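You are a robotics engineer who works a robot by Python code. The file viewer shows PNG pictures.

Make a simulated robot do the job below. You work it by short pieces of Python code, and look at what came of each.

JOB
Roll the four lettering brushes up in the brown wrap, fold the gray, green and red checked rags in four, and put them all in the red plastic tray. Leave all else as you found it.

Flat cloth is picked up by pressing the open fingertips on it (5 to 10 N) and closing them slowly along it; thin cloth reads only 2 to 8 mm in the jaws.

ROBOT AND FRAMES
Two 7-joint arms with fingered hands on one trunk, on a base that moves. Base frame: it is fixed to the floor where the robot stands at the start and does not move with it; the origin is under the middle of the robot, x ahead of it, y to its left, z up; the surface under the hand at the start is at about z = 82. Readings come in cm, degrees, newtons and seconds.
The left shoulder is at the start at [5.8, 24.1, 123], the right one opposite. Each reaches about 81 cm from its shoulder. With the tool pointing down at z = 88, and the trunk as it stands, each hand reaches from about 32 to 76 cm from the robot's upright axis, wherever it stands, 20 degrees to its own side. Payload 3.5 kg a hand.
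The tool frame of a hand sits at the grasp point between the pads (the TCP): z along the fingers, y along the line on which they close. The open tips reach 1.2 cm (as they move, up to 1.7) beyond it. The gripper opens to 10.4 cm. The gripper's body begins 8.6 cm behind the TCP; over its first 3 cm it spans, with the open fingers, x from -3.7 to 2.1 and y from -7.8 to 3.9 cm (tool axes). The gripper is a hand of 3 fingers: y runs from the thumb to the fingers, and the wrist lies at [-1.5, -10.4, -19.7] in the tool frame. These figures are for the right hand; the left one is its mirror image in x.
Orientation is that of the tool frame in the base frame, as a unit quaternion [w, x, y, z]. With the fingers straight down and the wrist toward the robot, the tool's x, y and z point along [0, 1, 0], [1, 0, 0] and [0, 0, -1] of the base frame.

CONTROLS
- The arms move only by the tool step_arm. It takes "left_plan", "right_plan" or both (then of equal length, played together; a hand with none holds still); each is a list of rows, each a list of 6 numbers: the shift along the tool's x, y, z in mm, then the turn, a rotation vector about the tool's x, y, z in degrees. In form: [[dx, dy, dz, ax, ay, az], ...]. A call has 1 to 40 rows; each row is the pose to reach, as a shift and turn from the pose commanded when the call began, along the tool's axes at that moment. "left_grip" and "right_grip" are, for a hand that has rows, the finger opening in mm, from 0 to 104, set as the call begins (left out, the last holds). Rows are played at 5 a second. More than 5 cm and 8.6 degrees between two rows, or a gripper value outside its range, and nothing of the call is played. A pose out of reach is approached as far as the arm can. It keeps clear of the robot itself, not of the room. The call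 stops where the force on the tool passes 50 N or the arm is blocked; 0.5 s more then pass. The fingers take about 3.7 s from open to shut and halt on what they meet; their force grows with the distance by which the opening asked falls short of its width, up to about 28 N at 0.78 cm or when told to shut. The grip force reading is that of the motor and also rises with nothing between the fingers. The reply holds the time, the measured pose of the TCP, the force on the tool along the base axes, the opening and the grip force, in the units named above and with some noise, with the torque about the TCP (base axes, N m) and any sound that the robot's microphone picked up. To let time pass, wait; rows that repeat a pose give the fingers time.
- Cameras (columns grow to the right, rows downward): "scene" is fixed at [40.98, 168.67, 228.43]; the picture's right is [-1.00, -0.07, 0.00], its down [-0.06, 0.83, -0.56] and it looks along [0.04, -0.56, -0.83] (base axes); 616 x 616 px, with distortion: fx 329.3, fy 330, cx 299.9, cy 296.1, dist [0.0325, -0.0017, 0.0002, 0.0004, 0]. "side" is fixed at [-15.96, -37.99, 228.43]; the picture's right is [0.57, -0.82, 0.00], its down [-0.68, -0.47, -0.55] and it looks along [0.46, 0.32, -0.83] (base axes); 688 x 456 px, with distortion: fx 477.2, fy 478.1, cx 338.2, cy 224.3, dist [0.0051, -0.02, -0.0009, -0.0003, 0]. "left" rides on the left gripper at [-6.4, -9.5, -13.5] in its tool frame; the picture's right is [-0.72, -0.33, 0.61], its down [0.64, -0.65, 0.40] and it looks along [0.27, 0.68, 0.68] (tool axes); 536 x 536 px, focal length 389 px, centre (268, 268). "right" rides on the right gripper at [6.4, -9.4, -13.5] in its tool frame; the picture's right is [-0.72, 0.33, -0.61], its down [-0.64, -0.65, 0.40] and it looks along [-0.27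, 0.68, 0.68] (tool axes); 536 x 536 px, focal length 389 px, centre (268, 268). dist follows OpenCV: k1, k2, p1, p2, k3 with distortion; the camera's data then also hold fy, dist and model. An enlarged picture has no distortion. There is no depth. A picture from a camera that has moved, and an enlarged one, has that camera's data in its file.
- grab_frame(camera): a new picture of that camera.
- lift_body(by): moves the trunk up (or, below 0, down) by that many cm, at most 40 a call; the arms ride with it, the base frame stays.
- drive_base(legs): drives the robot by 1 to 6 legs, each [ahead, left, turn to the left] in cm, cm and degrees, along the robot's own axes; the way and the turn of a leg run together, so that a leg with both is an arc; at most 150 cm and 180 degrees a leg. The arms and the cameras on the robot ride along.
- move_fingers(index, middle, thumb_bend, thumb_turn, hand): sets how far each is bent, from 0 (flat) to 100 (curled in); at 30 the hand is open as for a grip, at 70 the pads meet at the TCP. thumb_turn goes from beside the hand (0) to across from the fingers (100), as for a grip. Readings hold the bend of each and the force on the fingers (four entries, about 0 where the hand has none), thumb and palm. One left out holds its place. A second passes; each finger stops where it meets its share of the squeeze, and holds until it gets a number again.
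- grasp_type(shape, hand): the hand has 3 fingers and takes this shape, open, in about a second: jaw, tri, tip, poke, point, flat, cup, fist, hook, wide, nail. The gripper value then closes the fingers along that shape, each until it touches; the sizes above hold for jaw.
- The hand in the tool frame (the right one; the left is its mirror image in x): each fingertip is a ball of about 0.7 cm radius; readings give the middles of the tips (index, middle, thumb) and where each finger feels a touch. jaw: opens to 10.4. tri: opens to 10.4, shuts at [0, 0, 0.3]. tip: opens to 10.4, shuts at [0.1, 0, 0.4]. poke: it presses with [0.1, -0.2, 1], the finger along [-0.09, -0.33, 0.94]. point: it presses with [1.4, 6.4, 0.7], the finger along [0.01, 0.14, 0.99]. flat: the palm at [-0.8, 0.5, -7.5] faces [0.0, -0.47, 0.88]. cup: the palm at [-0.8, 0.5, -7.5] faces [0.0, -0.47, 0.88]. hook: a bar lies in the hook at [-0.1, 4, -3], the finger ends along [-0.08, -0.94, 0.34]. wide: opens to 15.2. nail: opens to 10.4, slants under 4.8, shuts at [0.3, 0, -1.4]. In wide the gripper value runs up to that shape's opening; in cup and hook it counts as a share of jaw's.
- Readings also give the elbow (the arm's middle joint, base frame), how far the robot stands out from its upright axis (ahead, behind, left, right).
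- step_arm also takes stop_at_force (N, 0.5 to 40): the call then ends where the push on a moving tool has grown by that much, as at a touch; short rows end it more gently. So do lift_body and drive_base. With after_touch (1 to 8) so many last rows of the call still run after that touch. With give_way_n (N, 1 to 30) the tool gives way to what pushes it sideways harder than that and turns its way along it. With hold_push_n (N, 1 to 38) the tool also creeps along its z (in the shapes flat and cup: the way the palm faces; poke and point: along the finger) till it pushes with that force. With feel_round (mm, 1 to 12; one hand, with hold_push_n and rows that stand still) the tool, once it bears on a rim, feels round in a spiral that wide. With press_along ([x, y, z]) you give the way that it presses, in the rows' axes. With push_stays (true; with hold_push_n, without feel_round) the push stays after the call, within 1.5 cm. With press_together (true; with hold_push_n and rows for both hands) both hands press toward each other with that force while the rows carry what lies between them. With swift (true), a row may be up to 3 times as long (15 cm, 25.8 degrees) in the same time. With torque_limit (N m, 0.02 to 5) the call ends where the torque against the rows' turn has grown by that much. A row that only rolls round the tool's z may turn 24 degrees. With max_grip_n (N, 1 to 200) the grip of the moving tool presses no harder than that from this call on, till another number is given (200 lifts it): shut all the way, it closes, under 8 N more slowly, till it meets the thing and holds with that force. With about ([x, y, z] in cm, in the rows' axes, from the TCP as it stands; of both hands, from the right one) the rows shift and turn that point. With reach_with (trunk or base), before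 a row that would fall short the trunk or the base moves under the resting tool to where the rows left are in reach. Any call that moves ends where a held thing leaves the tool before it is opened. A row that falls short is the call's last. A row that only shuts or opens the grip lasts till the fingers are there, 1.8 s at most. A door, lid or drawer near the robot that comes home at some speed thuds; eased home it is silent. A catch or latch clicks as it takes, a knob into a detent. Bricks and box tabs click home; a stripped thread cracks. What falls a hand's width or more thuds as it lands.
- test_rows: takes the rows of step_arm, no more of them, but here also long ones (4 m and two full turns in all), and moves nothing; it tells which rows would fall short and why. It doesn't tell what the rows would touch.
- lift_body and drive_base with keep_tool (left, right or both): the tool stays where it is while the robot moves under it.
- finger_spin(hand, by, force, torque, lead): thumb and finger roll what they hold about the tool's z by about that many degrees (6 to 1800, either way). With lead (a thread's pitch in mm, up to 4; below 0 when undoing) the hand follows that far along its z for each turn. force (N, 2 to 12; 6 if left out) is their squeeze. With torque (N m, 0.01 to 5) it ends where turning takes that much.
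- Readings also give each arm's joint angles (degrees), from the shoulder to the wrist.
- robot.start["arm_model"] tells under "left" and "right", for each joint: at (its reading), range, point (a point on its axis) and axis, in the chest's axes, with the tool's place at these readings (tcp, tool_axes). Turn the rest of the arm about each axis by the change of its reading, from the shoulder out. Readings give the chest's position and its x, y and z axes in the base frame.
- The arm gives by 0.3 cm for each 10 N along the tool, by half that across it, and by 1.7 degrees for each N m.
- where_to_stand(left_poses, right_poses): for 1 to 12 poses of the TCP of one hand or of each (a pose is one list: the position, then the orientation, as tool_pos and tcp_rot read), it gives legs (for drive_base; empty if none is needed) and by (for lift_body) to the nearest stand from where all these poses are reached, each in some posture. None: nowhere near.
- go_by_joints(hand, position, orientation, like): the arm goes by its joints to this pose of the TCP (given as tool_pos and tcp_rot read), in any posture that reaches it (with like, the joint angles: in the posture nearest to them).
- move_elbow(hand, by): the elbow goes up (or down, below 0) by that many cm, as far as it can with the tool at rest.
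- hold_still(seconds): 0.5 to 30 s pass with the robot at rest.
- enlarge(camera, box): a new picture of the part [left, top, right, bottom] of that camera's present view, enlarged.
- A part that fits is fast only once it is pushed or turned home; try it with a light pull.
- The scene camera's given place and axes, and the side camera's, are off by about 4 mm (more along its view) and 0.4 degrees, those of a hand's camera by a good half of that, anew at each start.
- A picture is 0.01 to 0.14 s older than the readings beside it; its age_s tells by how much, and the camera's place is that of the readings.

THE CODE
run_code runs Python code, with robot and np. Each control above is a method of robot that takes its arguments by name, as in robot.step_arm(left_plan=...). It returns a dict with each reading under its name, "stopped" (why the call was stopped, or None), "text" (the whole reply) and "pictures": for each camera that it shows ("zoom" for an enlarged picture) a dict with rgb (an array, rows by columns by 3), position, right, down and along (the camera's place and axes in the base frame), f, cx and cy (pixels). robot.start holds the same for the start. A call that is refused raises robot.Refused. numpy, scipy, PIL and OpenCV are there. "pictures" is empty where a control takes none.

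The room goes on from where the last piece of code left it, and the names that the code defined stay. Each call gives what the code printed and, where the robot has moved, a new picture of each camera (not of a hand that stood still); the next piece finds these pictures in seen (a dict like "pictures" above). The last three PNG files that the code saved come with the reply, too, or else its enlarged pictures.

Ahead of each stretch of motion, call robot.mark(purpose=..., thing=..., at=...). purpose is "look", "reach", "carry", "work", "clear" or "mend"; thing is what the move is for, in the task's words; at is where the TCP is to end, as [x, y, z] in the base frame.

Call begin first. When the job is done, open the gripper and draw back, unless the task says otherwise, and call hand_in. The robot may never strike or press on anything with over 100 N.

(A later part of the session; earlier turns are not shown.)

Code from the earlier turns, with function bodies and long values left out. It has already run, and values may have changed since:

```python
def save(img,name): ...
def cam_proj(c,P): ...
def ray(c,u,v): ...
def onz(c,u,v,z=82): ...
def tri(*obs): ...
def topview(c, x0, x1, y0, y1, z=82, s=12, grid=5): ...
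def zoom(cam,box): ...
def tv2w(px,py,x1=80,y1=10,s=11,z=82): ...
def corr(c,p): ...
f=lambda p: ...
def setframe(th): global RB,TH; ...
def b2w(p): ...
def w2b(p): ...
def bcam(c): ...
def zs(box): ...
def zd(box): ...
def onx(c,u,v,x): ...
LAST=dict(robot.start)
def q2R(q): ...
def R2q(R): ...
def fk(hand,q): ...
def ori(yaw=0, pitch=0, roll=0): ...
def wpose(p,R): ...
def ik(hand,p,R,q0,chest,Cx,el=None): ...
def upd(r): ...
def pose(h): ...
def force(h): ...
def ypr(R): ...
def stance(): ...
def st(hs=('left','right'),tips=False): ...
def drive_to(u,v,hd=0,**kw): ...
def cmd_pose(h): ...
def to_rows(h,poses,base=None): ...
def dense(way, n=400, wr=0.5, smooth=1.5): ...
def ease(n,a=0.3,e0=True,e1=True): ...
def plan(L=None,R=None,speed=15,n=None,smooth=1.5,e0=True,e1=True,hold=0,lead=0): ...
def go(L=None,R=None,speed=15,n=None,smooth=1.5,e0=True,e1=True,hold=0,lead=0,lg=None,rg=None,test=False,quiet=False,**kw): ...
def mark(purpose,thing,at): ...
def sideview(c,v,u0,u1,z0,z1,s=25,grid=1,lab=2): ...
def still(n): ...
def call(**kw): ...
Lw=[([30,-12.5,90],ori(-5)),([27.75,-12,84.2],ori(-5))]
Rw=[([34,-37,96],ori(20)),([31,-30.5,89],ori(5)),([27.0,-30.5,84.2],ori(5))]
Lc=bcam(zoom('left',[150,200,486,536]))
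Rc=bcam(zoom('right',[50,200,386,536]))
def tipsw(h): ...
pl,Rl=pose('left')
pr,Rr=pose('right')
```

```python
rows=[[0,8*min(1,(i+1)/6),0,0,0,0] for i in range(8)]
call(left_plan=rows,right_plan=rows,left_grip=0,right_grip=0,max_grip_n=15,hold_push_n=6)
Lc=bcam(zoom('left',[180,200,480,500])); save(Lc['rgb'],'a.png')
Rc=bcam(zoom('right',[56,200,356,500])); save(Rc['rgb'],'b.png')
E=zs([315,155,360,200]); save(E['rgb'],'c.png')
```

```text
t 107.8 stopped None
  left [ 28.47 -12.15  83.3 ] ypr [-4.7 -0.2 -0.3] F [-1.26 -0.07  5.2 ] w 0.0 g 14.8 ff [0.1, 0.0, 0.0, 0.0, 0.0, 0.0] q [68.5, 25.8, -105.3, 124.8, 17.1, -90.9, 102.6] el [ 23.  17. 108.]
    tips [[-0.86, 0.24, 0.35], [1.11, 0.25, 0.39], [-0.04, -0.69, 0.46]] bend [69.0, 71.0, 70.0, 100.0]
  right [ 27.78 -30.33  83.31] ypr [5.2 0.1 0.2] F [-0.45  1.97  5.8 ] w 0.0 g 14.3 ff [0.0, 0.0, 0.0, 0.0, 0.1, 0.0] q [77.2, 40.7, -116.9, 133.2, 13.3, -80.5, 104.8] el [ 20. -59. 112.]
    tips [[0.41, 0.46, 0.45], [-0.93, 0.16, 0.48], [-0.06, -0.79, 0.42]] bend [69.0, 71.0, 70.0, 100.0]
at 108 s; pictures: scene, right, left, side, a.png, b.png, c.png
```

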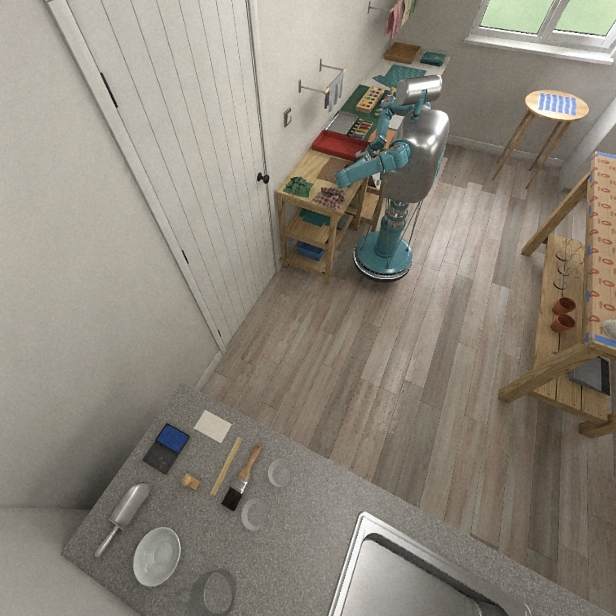

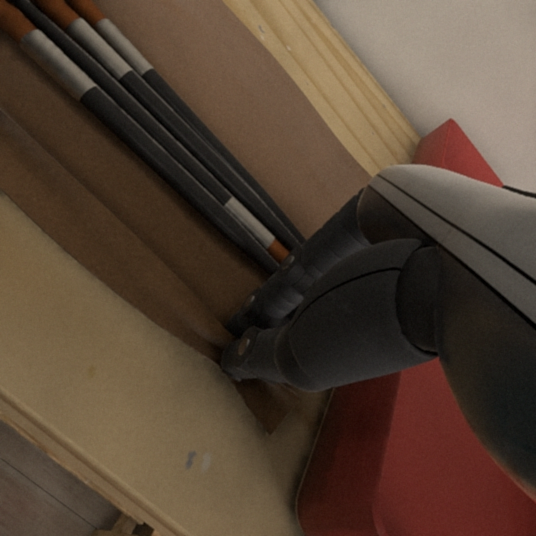

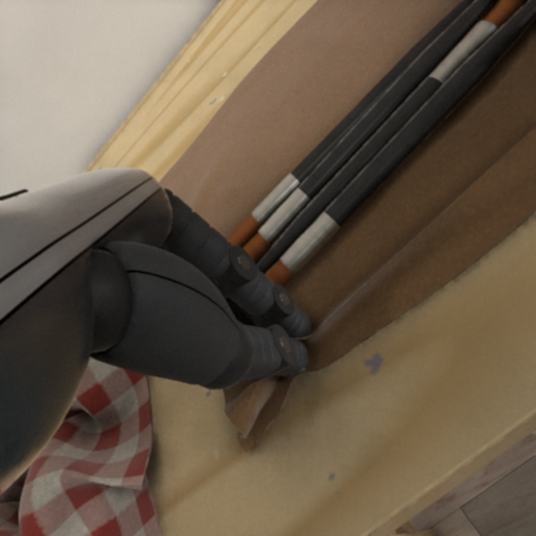

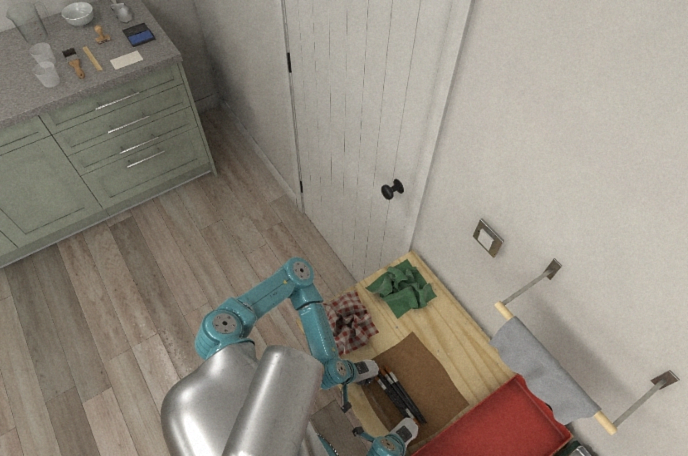

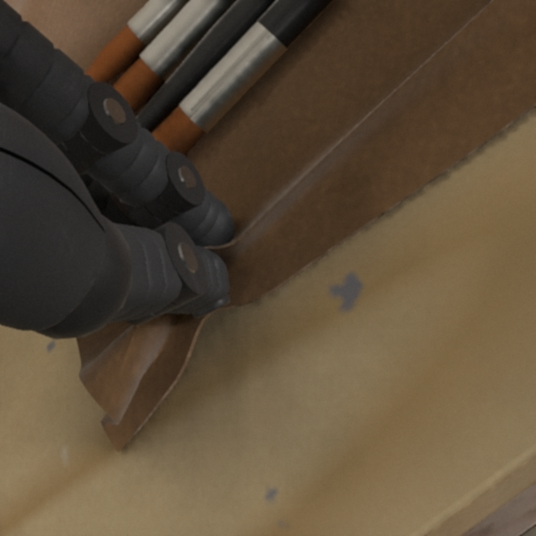

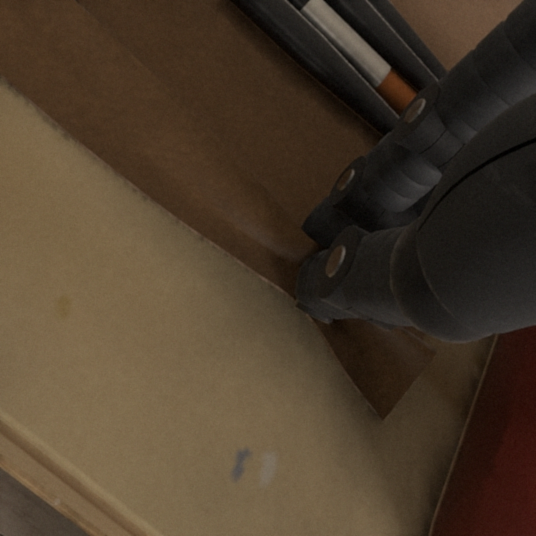

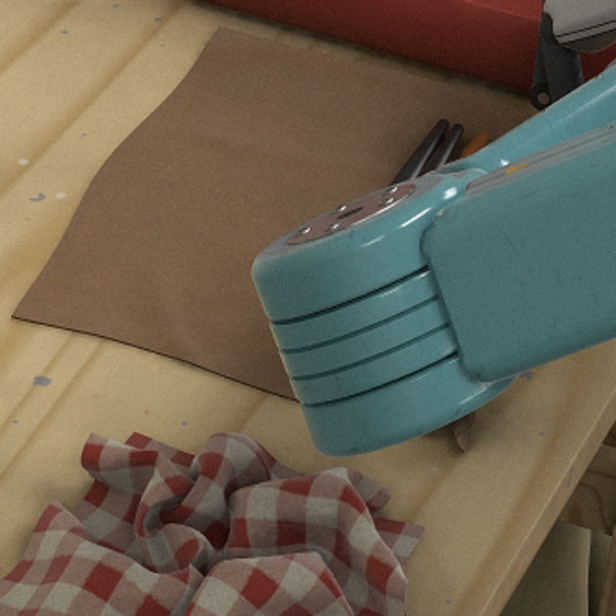

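```python
Lf=bcam(seen['left']); Rf=bcam(seen['right'])
print('A',onz(Lf,322,222,82.8),onz(Rf,84,90,82.8),onz(Rf,275,266,82.8),'C',onz(Lf,292,180,82.8),onz(Rf,147,67,82.8))
mark('work','brown wrap',[33.4,-21,85.6])
Lw=[([28.9,-12.1,85.6],ori(-4,-4)),([30.8,-12.0,87],ori(-3,-16)),([33.0,-12.0,85.9],ori(-3,-30))]
Rw=[([28.3,-30.4,85.9],ori(4,-4)),([30.8,-30.6,87.4],ori(3,-16)),([33.6,-30.6,85.9],ori(3,-30))]
r=go(L=Lw,R=Rw,speed=9,test=True)
if 'every row' in r['text']: go(L=Lw,R=Rw,speed=9,smooth=1)
Lc=bcam(zoom('left',[150,100,536,486])); save(Lc['rgb'],'a.png')
Rc=bcam(zoom('right',[0,100,386,486])); save(Rc['rgb'],'b.png')
Sd=zd([345,340,460,456]); save(Sd['rgb'],'c.png')
```

```text
A [ 32.75 -17.06  82.8 ] [ 32.09 -16.94  82.8 ] [ 32.97 -29.3   82.8 ] C [ 36.92 -17.45  82.8 ] [ 36.82 -16.95  82.8 ]
12 rows: every row is in reach
left fingertips at the last pose, as now bent (base frame): [[26.1, -24.0, 85.2], [26.8, -22.3, 85.2], [25.7, -22.9, 85.7]]
right fingertips at the last pose, as now bent (base frame): [[20.2, -40.6, 85.0], [19.6, -41.9, 85.1], [19.1, -40.7, 85.7]]
t 110.6 stopped None
  left [ 33.12 -12.1   85.75] ypr [ -3.1 -30.   -0.2] F [ 0.11 -3.83 -0.6 ] w 0.0 g 15.0 ff [0.1, 0.0, 0.0, 0.0, 0.1, 0.0] q [75.1, 23.1, -89.8, 99.5, 62.3, -83.3, 75.5] el [ 26.  16. 111.]
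  right [ 33.64 -30.53  85.77] ypr [  2.9 -30.    0.2] F [ 0.48  3.41 -0.8 ] w 0.0 g 14.8 ff [0.0, 0.0, 0.0, 0.1, 0.0, 0.0] q [87.9, 34.6, -105.6, 104.5, 70.5, -69.8, 71.5] el [ 24. -56. 117.]
at 111 s; pictures: scene, right, left, side, a.png, b.png, c.png
```

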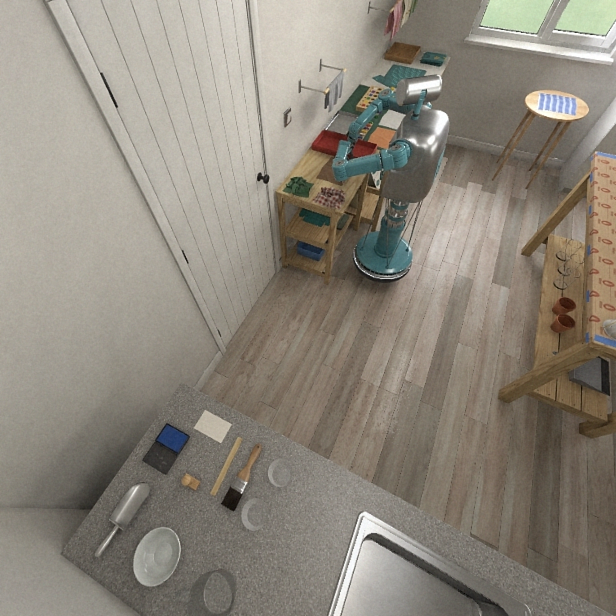

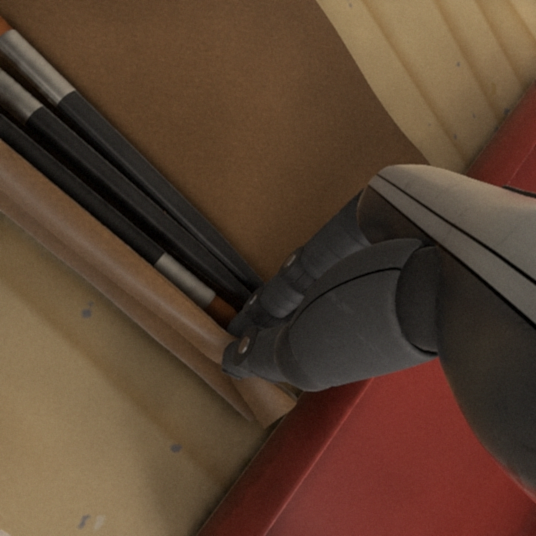

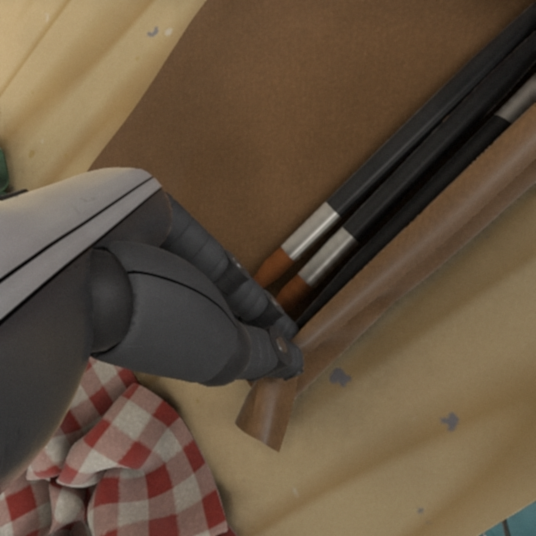

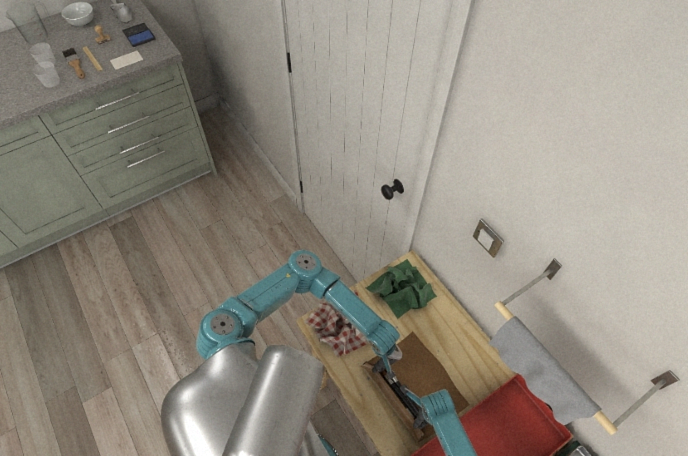

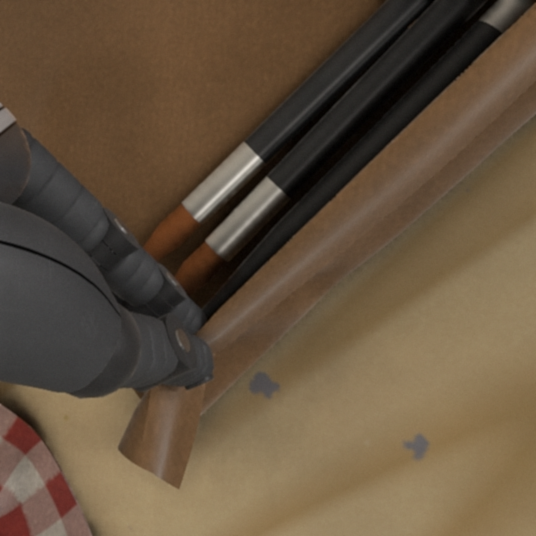

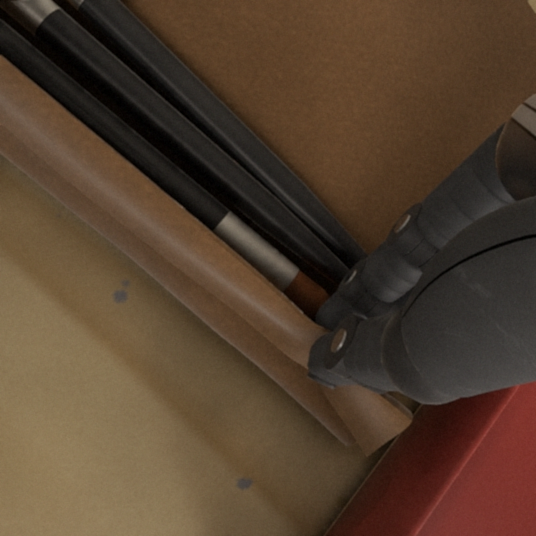

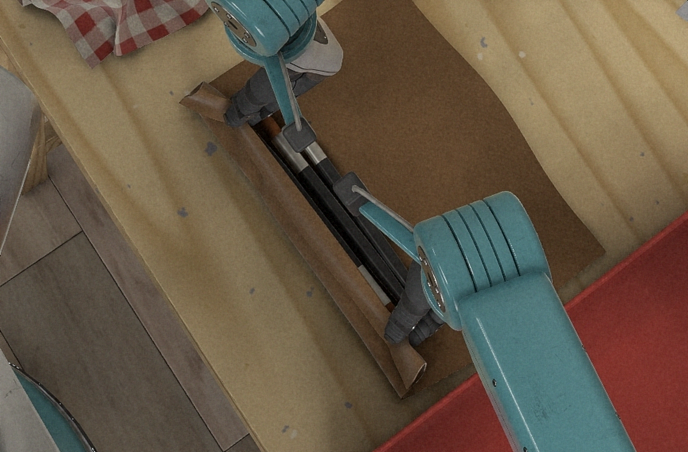

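```python
print('C',onz(Lc,252,150,82.8),onz(Lc,187,211,82.8),'D',onz(Lc,276,187,82.8),'B',onz(Rc,222,218,82.8), 'crease',onz(Lc,330,296,82.9),onz(Lc,500,140,82.9),onz(Rc,200,320,82.9),onz(Rc,345,444,82.9))
save(topview(Sd,22,56,-40,-2,z=82.8,s=24,grid=2),'a.png')
E=zs([315,155,360,200]); save(E['rgb'],'b.png')
```

```text
C [ 36.83 -17.66  82.8 ] [ 36.92 -14.33  82.8 ] D [ 35.21 -17.36  82.8 ] B [ 34.15 -25.05  82.8 ] crease [ 31.13 -16.13  82.9 ] [ 31.38 -23.29  82.9 ] [ 31.09 -26.87  82.9 ] [ 30.98 -33.99  82.9 ]
at 111 s; pictures: a.png, b.png
```

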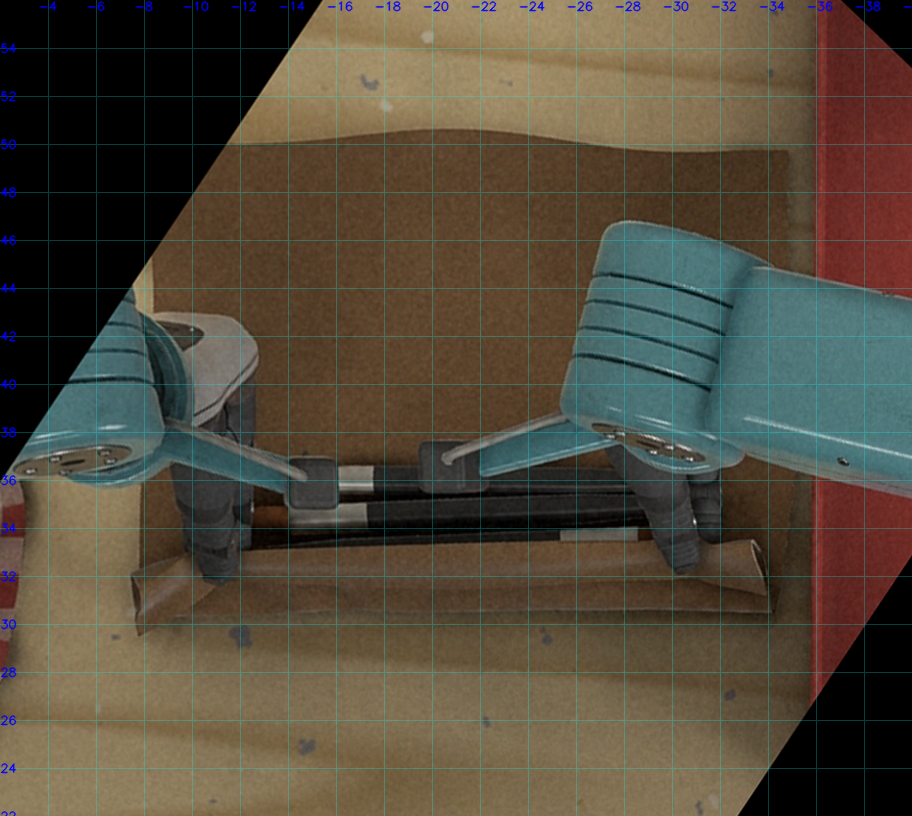

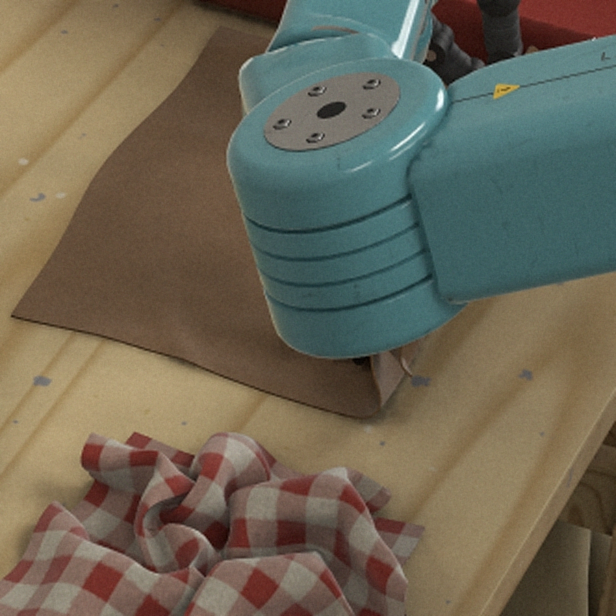

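```python
mark('work','brown wrap',[39,-21,85.0])
go(L=[([34.2,-12.25,85.3],ori(-3,-32))],R=[([34.8,-30.4,85.3],ori(3,-32))],n=3)
go(L=[([35.6,-12.4,85.3],ori(-2,-8)),([38.6,-12.5,84.95],ori(-2,4))],R=[([36.1,-30.3,85.3],ori(2,-8)),([38.8,-30.2,84.95],ori(2,4))],n=12,lg=20,rg=20)
Lc=bcam(zoom('left',[150,100,536,486])); save(Lc['rgb'],'a.png')
Sd=zd([345,340,460,456]); save(topview(Sd,22,56,-40,-2,z=82.8,s=24,grid=2),'b.png')
E=zs([315,155,360,200]); save(E['rgb'],'c.png')
```

```text
t 111.7 stopped None
  left [ 34.18 -12.2   85.32] ypr [ -3.1 -31.7  -0. ] F [-0.31 -3.03 -1.1 ] w 0.0 g 14.6 ff [0.0, 0.0, 0.1, 0.1, 0.1, 0.1] q [75.0, 21.5, -89.2, 94.5, 64.3, -82.8, 72.0] el [ 26.  15. 111.]
  right [ 34.78 -30.53  85.22] ypr [  2.8 -32.   -0. ] F [ 0.81  2.04 -0.9 ] w 0.0 g 14.5 ff [0.0, 0.0, 0.0, 0.0, 0.0, 0.1] q [87.2, 32.7, -105.0, 99.1, 73.5, -69.7, 67.4] el [ 24. -55. 117.]
t 114.5 stopped None
  left [ 38.53 -12.44  84.85] ypr [-1.9  4.   0.2] F [-0.07  0.19  0.  ] w 2.08 g 0.0 ff [0.1, 0.1, 0.0, 0.1, 0.0, 0.1] q [73.2, 24.3, -100.3, 110.3, 21.2, -82.1, 96.1] el [ 25.  17. 110.]
  right [ 38.78 -30.29  84.84] ypr [ 2.   4.1 -0.2] F [-0.02 -0.22 -0.5 ] w 1.98 g 0.1 ff [0.0, 0.0, 0.0, 0.0, 0.0, 0.0] q [82.4, 37.4, -111.2, 116.7, 21.5, -70.5, 98.8] el [ 22. -58. 115.]
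at 114 s; pictures: scene, right, left, side, a.png, b.png, c.png
```

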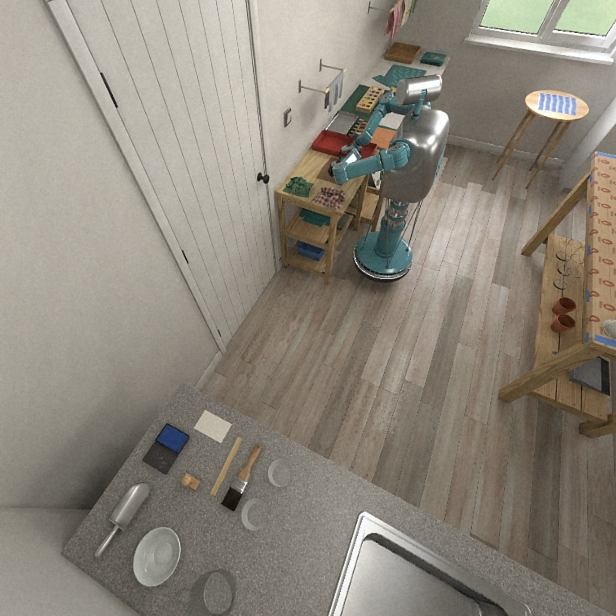

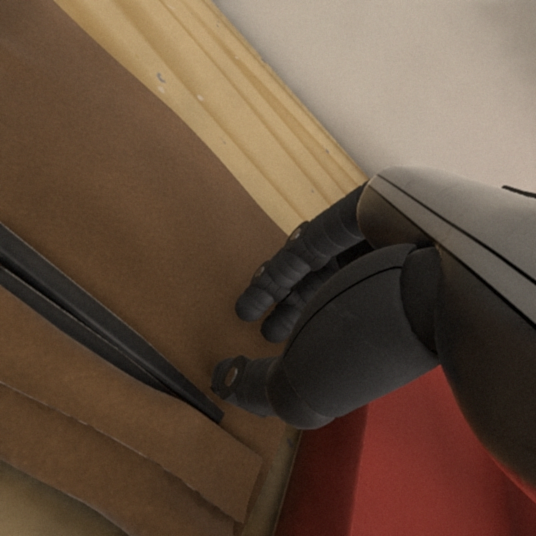

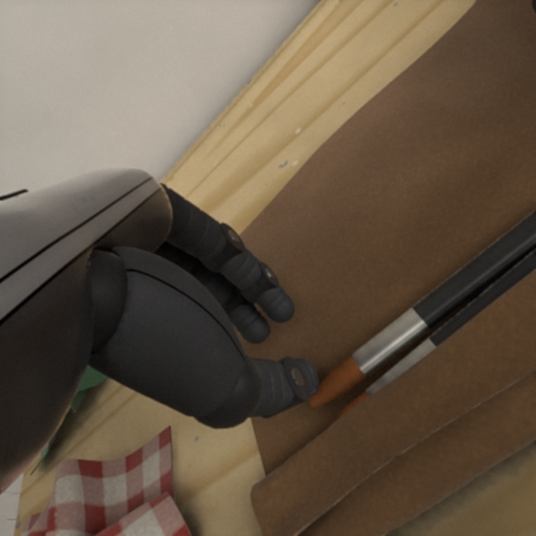

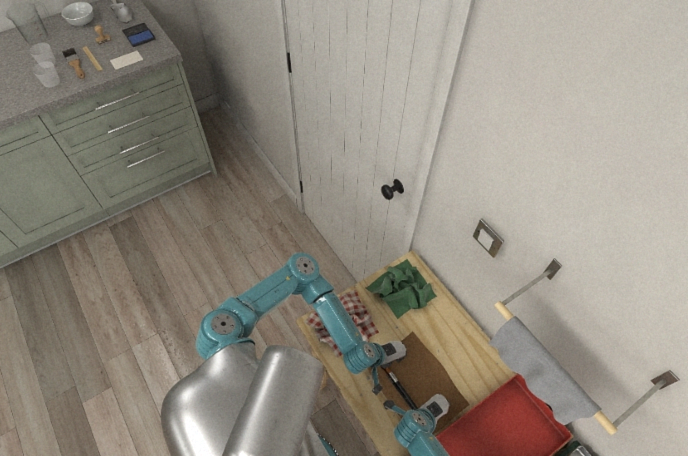

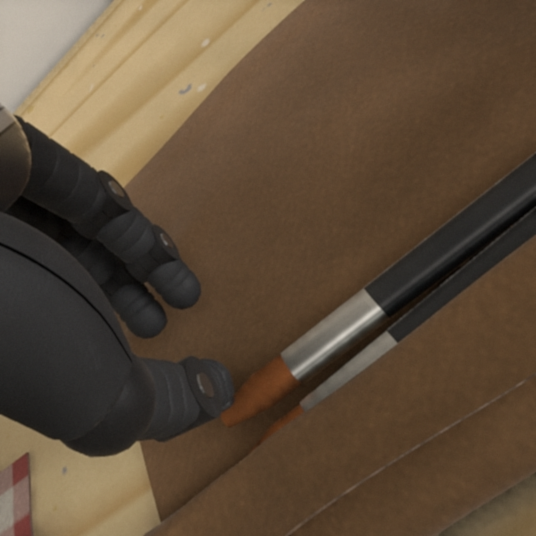

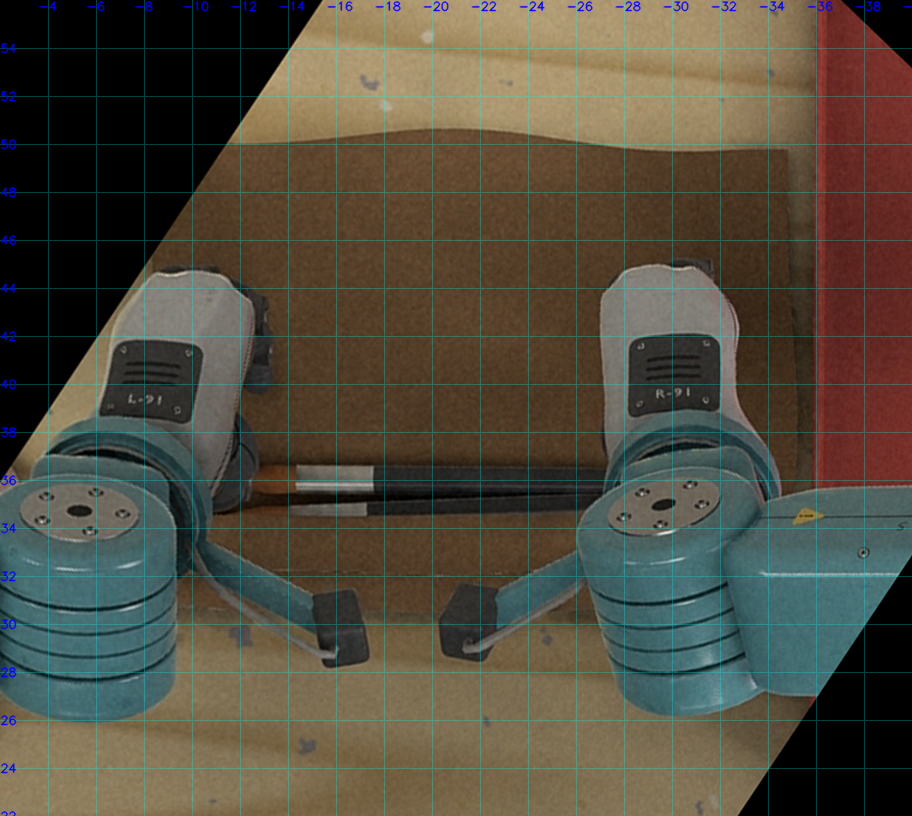

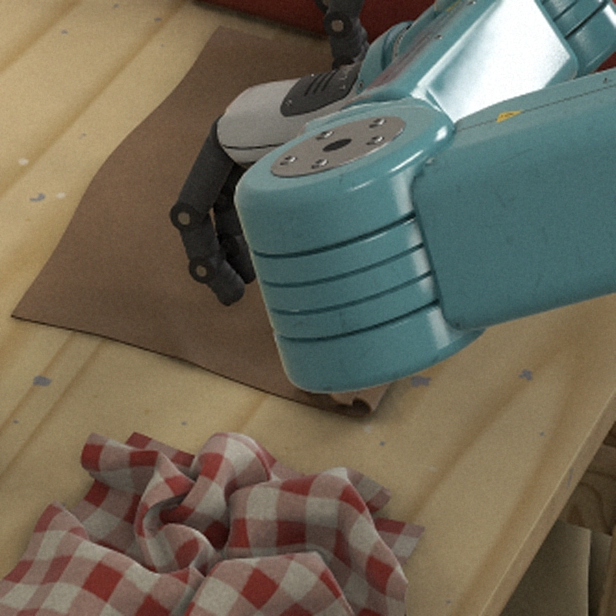

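```python
Rf=bcam(seen['right']);Lf=bcam(seen['left'])
for z in (83.3,83.6,83.9):
    print(z,'edge L',onz(Lc,290,532,z),onz(Lc,400,459,z),onz(Lc,525,382,z),'R',onz(Rf,5,385,z),onz(Rf,150,460,z),onz(Rf,243,523,z))
    print('   ridge L',onz(Lc,250,455,z),onz(Lc,400,342,z),onz(Lc,530,242,z),'R',onz(Rf,5,288,z),onz(Rf,150,388,z),onz(Rf,262,457,z))
print('C',onz(Lc,373,302,82.8),onz(Rf,100,315,82.8))
G=zs([330,175,352,197]); save(G['rgb'],'a.png')
```

```text
83.3 edge L [ 32.66 -12.18  83.3 ] [ 32.61 -15.68  83.3 ] [ 32.46 -19.05  83.3 ] R [ 32.5  -23.81  83.3 ] [ 33.1  -29.13  83.3 ] [ 33.14 -33.65  83.3 ]
   ridge L [ 34.94 -12.08  83.3 ] [ 34.95 -17.48  83.3 ] [ 34.99 -21.51  83.3 ] R [ 34.91 -21.58  83.3 ] [ 35.16 -27.72  83.3 ] [ 35.7  -33.52  83.3 ]
83.6 edge L [ 32.56 -12.31  83.6 ] [ 32.51 -15.74  83.6 ] [ 32.36 -19.04  83.6 ] R [ 32.41 -23.82  83.6 ] [ 33.   -29.03  83.6 ] [ 33.04 -33.45  83.6 ]
   ridge L [ 34.8  -12.21  83.6 ] [ 34.8 -17.5  83.6] [ 34.84 -21.45  83.6 ] R [ 34.77 -21.63  83.6 ] [ 35.02 -27.64  83.6 ] [ 35.55 -33.33  83.6 ]
83.9 edge L [ 32.46 -12.45  83.9 ] [ 32.41 -15.8   83.9 ] [ 32.27 -19.03  83.9 ] R [ 32.32 -23.83  83.9 ] [ 32.9  -28.92  83.9 ] [ 32.94 -33.26  83.9 ]
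   ridge L [ 34.65 -12.35  83.9 ] [ 34.66 -17.53  83.9 ] [ 34.7  -21.39  83.9 ] R [ 34.63 -21.69  83.9 ] [ 34.88 -27.57  83.9 ] [ 35.39 -33.13  83.9 ]
C [ 36.65 -17.59  82.8 ] [ 36.55 -24.51  82.8 ]
at 114 s; pictures: a.png
```

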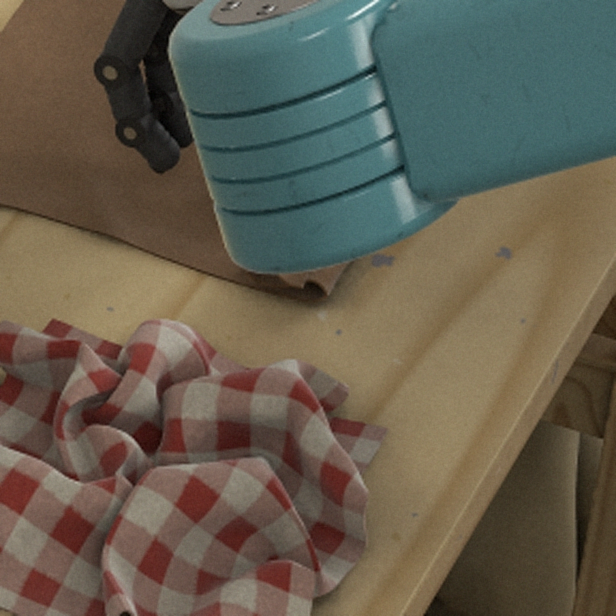

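```python
def at_thumb(pt,R,y=-1.72,z=0.3): return (np.array(pt,float)-R@np.array([0,y,z]),R)
RL=ori(-18,12);RR=ori(18,12)
mark('mend','brown wrap',[35,-21,85.3])
Lw=[at_thumb([35.5,-13.5,85.8],ori(-8,8)),at_thumb([33.2,-15,85.8],RL),at_thumb([33.1,-15,84.65],RL)]
Rw=[at_thumb([35.8,-29,85.8],ori(8,8)),at_thumb([33.4,-27.5,85.8],RR),at_thumb([33.3,-27.5,84.65],RR)]
r=go(L=Lw,R=Rw,speed=10,smooth=0.8,test=True)
if 'every row' in r['text']:
    go(L=Lw,R=Rw,speed=10,smooth=0.8)
    call(left_plan=still(5),right_plan=still(5),hold_push_n=2)
    print(tipsw('left')[2],tipsw('right')[2])
Lc=bcam(zoom('left',[150,150,536,536])); save(Lc['rgb'],'a.png')
Rc=bcam(zoom('right',[0,150,386,536])); save(Rc['rgb'],'b.png')
```

```text
7 rows: every row is in reach
left fingertips at the last pose, as now bent (base frame): [[27.6, -28.7, 85.3], [28.6, -27.4, 85.3], [25.3, -26.0, 84.6]]
right fingertips at the last pose, as now bent (base frame): [[24.3, -37.4, 85.3], [24.2, -39.1, 85.3], [20.8, -37.8, 84.7]]
t 116.3 stopped None
  left [ 34.68 -15.46  85.27] ypr [-18.2  11.9   0.2] F [-0.35  0.08  0.7 ] w 2.08 g 0.0 ff [0.1, 0.0, 0.0, 0.0, 0.0, 0.0] q [72.5, 25.6, -107.0, 119.1, 6.9, -77.2, 94.1] el [ 24.  17. 110.]
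  right [ 34.83 -27.    85.32] ypr [18.2 11.8  0.1] F [-0.45  0.04  0.9 ] w 1.98 g 0.1 ff [0.0, 0.0, 0.0, 0.1, 0.0, 0.1] q [80.4, 39.6, -116.2, 125.5, 3.8, -66.5, 97.4] el [ 21. -59. 114.]
t 117.5 stopped None
  left [ 34.71 -15.54  85.2 ] ypr [-18.1  11.9   0.2] F [-0.35  0.08  0.6 ] w 2.08 g 0.1 ff [0.0, 0.0, 0.0, 0.0, 0.1, 0.1] q [72.4, 25.4, -106.9, 118.8, 6.9, -77.1, 94.0] el [ 24.  17. 109.]
    tips [[-0.58, 1.7, 0.45], [1.11, 1.75, 0.37], [-0.02, -1.8, 0.25]] bend [63.0, 62.0, 62.0, 100.0]
  right [ 34.82 -27.02  85.11] ypr [18.1 11.8  0.1] F [-0.2   0.24  0.9 ] w 1.98 g 0.0 ff [0.0, 0.0, 0.0, 0.0, 0.1, 0.0] q [80.0, 39.5, -116.2, 125.2, 3.5, -66.4, 97.5] el [ 21. -59. 114.]
    tips [[0.56, 1.75, 0.36], [-1.1, 1.67, 0.41], [0.07, -1.82, 0.26]] bend [62.0, 62.0, 63.0, 100.0]
[ 33.08 -15.03  84.58] [ 33.16 -27.49  84.48]
at 118 s; pictures: scene, right, left, side, a.png, b.png
```

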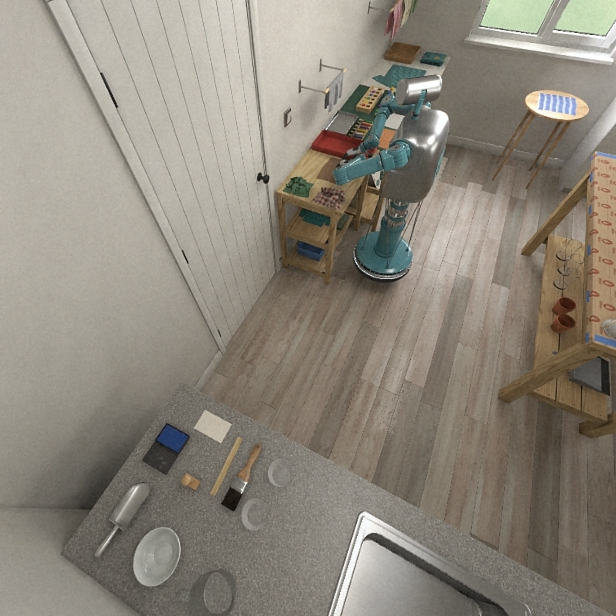

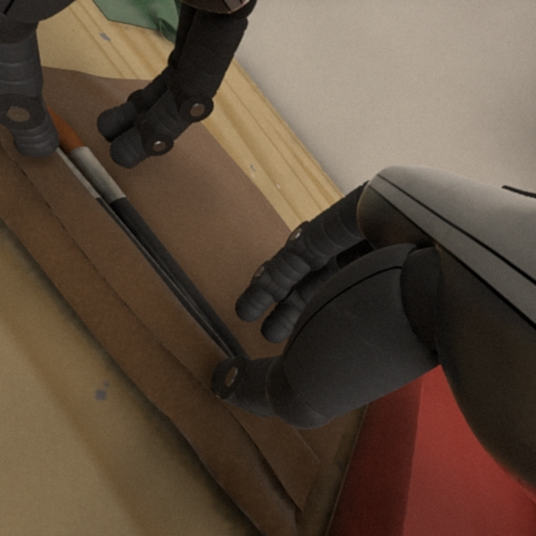

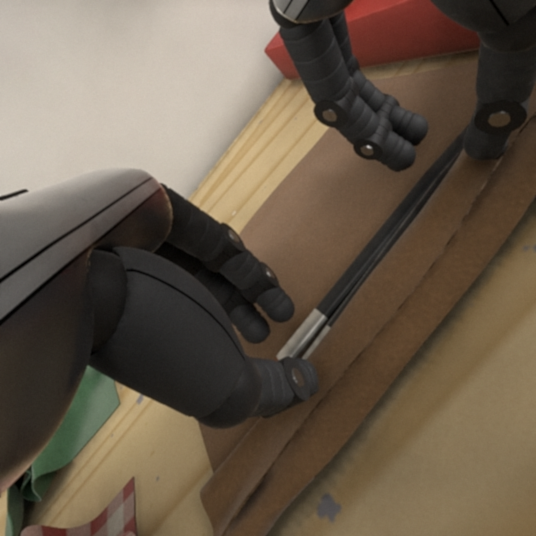

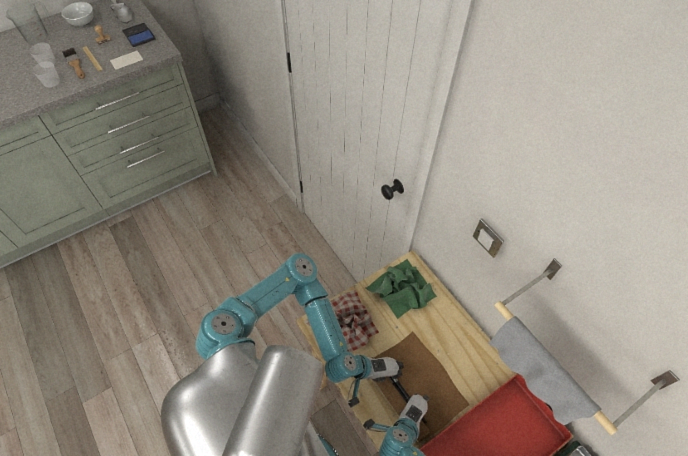

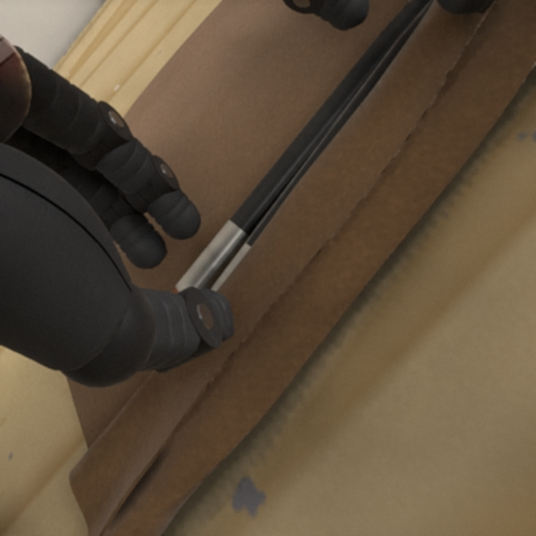

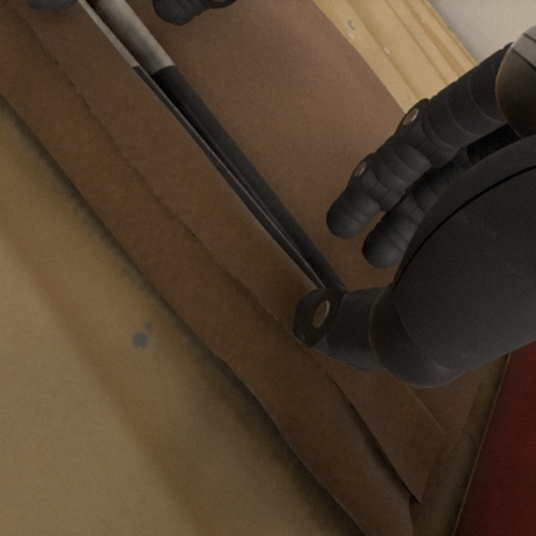

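```python
pl,Rl=pose('left');pr,Rr=pose('right')
r=go(L=[(pl+[0,0,-0.9],Rl)],R=[(pr+[0,0,-0.85],Rr)],n=5,stop_at_force=3)
print(tipsw('left')[2],tipsw('right')[2])
pl,Rl=pose('left');pr,Rr=pose('right')
mark('work','brown wrap',pl*0.5+pr*0.5+[3,0,0])
r=go(L=[(pl+[3,0,0],Rl)],R=[(pr+[3,0,0],Rr)],n=8,lead=1,hold_push_n=3)
print(tipsw('left')[2],tipsw('right')[2])
Lc=bcam(zoom('left',[150,150,536,536])); save(Lc['rgb'],'a.png')
Rc=bcam(zoom('right',[0,150,386,536])); save(Rc['rgb'],'b.png')
```

```text
t 119.3 stopped stopped in row 5 (left hand): the force on the tool changed by as much as was asked; the commanded pose now lies on the row's line, as far along as the tool got
  left [ 34.69 -15.47  84.39] ypr [-18.1  11.9   0.2] F [-0.02 -0.22  1.8 ] w 2.08 g 0.1 ff [0.0, 0.1, 0.1, 0.1, 0.0, 0.0] q [71.3, 25.4, -107.2, 117.7, 5.7, -76.4, 94.1] el [ 24.  17. 109.]
  right [ 34.85 -26.99  84.46] ypr [18.2 11.8  0.1] F [0.45 0.5  1.5 ] w 1.95 g 0.0 ff [0.0, 0.0, 0.0, 0.1, 0.0, 0.1] q [79.0, 39.2, -116.2, 124.2, 2.7, -65.9, 97.6] el [ 21. -58. 113.]
[ 33.2  -15.    83.76] [ 33.18 -27.46  83.83]
t 121.6 stopped None
  left [ 37.66 -15.51  84.5 ] ypr [-18.2  11.9   0.2] F [-0.78  0.34  1.4 ] w 1.76 g 0.1 ff [0.1, 0.1, 0.0, 0.0, 0.6, 0.0] q [72.5, 25.3, -105.3, 112.8, 8.4, -71.4, 91.7] el [ 24.  17. 110.]
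  right [ 37.97 -26.96  83.9 ] ypr [18.1 11.8  0.1] F [-0.87 -0.24  0.3 ] w 1.95 g 0.1 ff [0.1, 0.0, 0.1, 0.0, 0.1, 0.0] q [79.5, 38.0, -114.6, 117.6, 5.1, -60.5, 95.9] el [ 22. -58. 113.]
[ 35.98 -14.92  83.69] [ 36.31 -27.43  83.27]
at 122 s; pictures: scene, right, left, side, a.png, b.png
```

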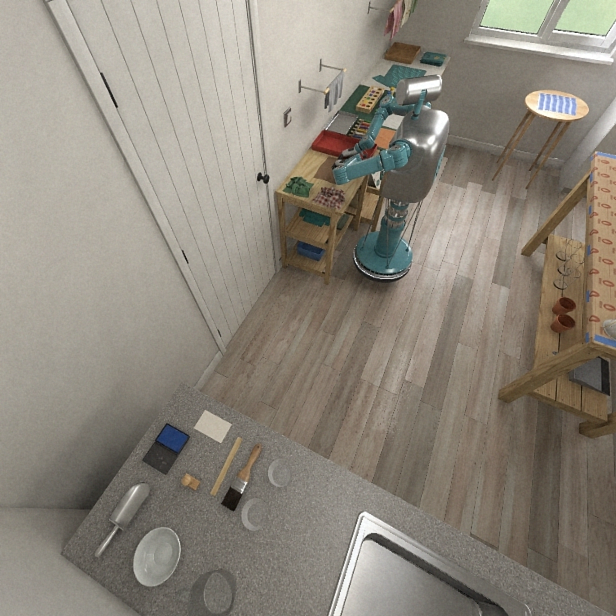

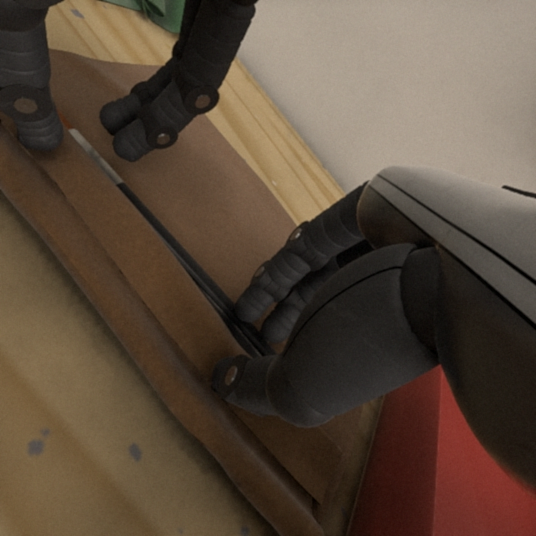

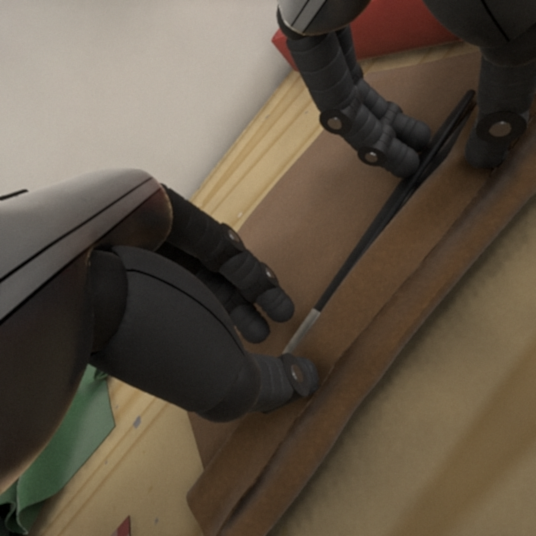

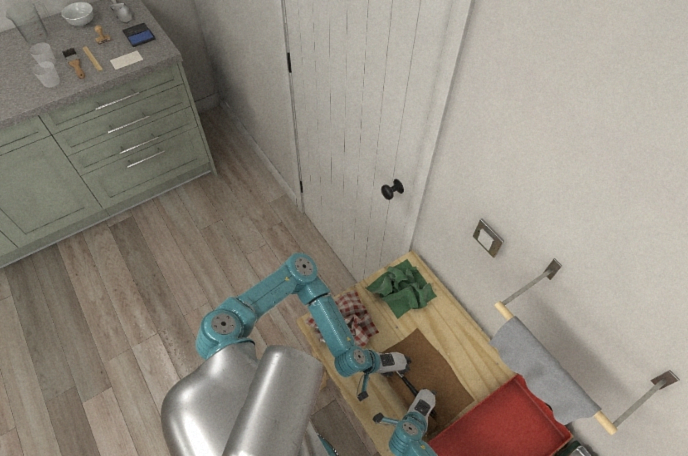

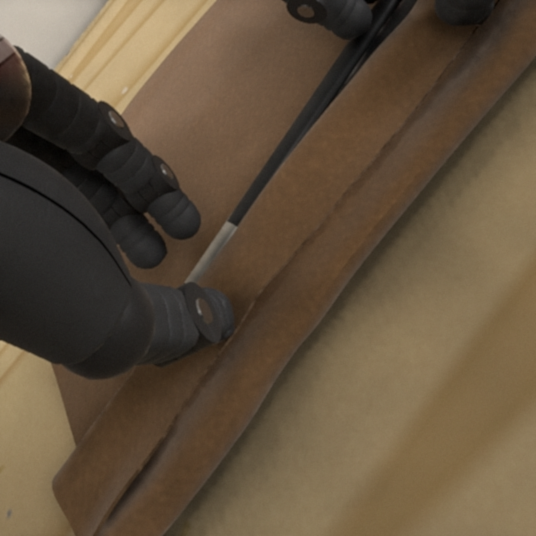

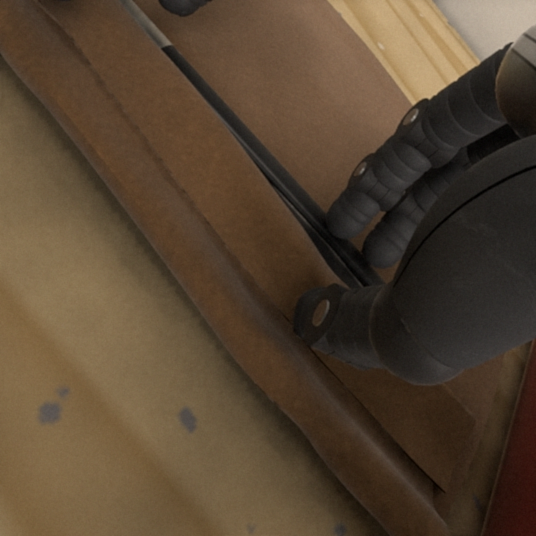

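```python
Sd=zd([345,330,470,456]); save(topview(Sd,22,58,-40,-2,z=82.8,s=24,grid=2),'a.png')
E=zs([315,155,360,200]); save(E['rgb'],'b.png')
Lf=bcam(seen['left']); Rf=bcam(seen['right'])
a=topview(Lf,28,46,-38,-4,z=83,s=28,grid=2); b=topview(Rf,28,46,-38,-4,z=83,s=28,grid=2); save(np.vstack([a,b]),'c.png')
```

```text
at 122 s; pictures: a.png, b.png, c.png
```

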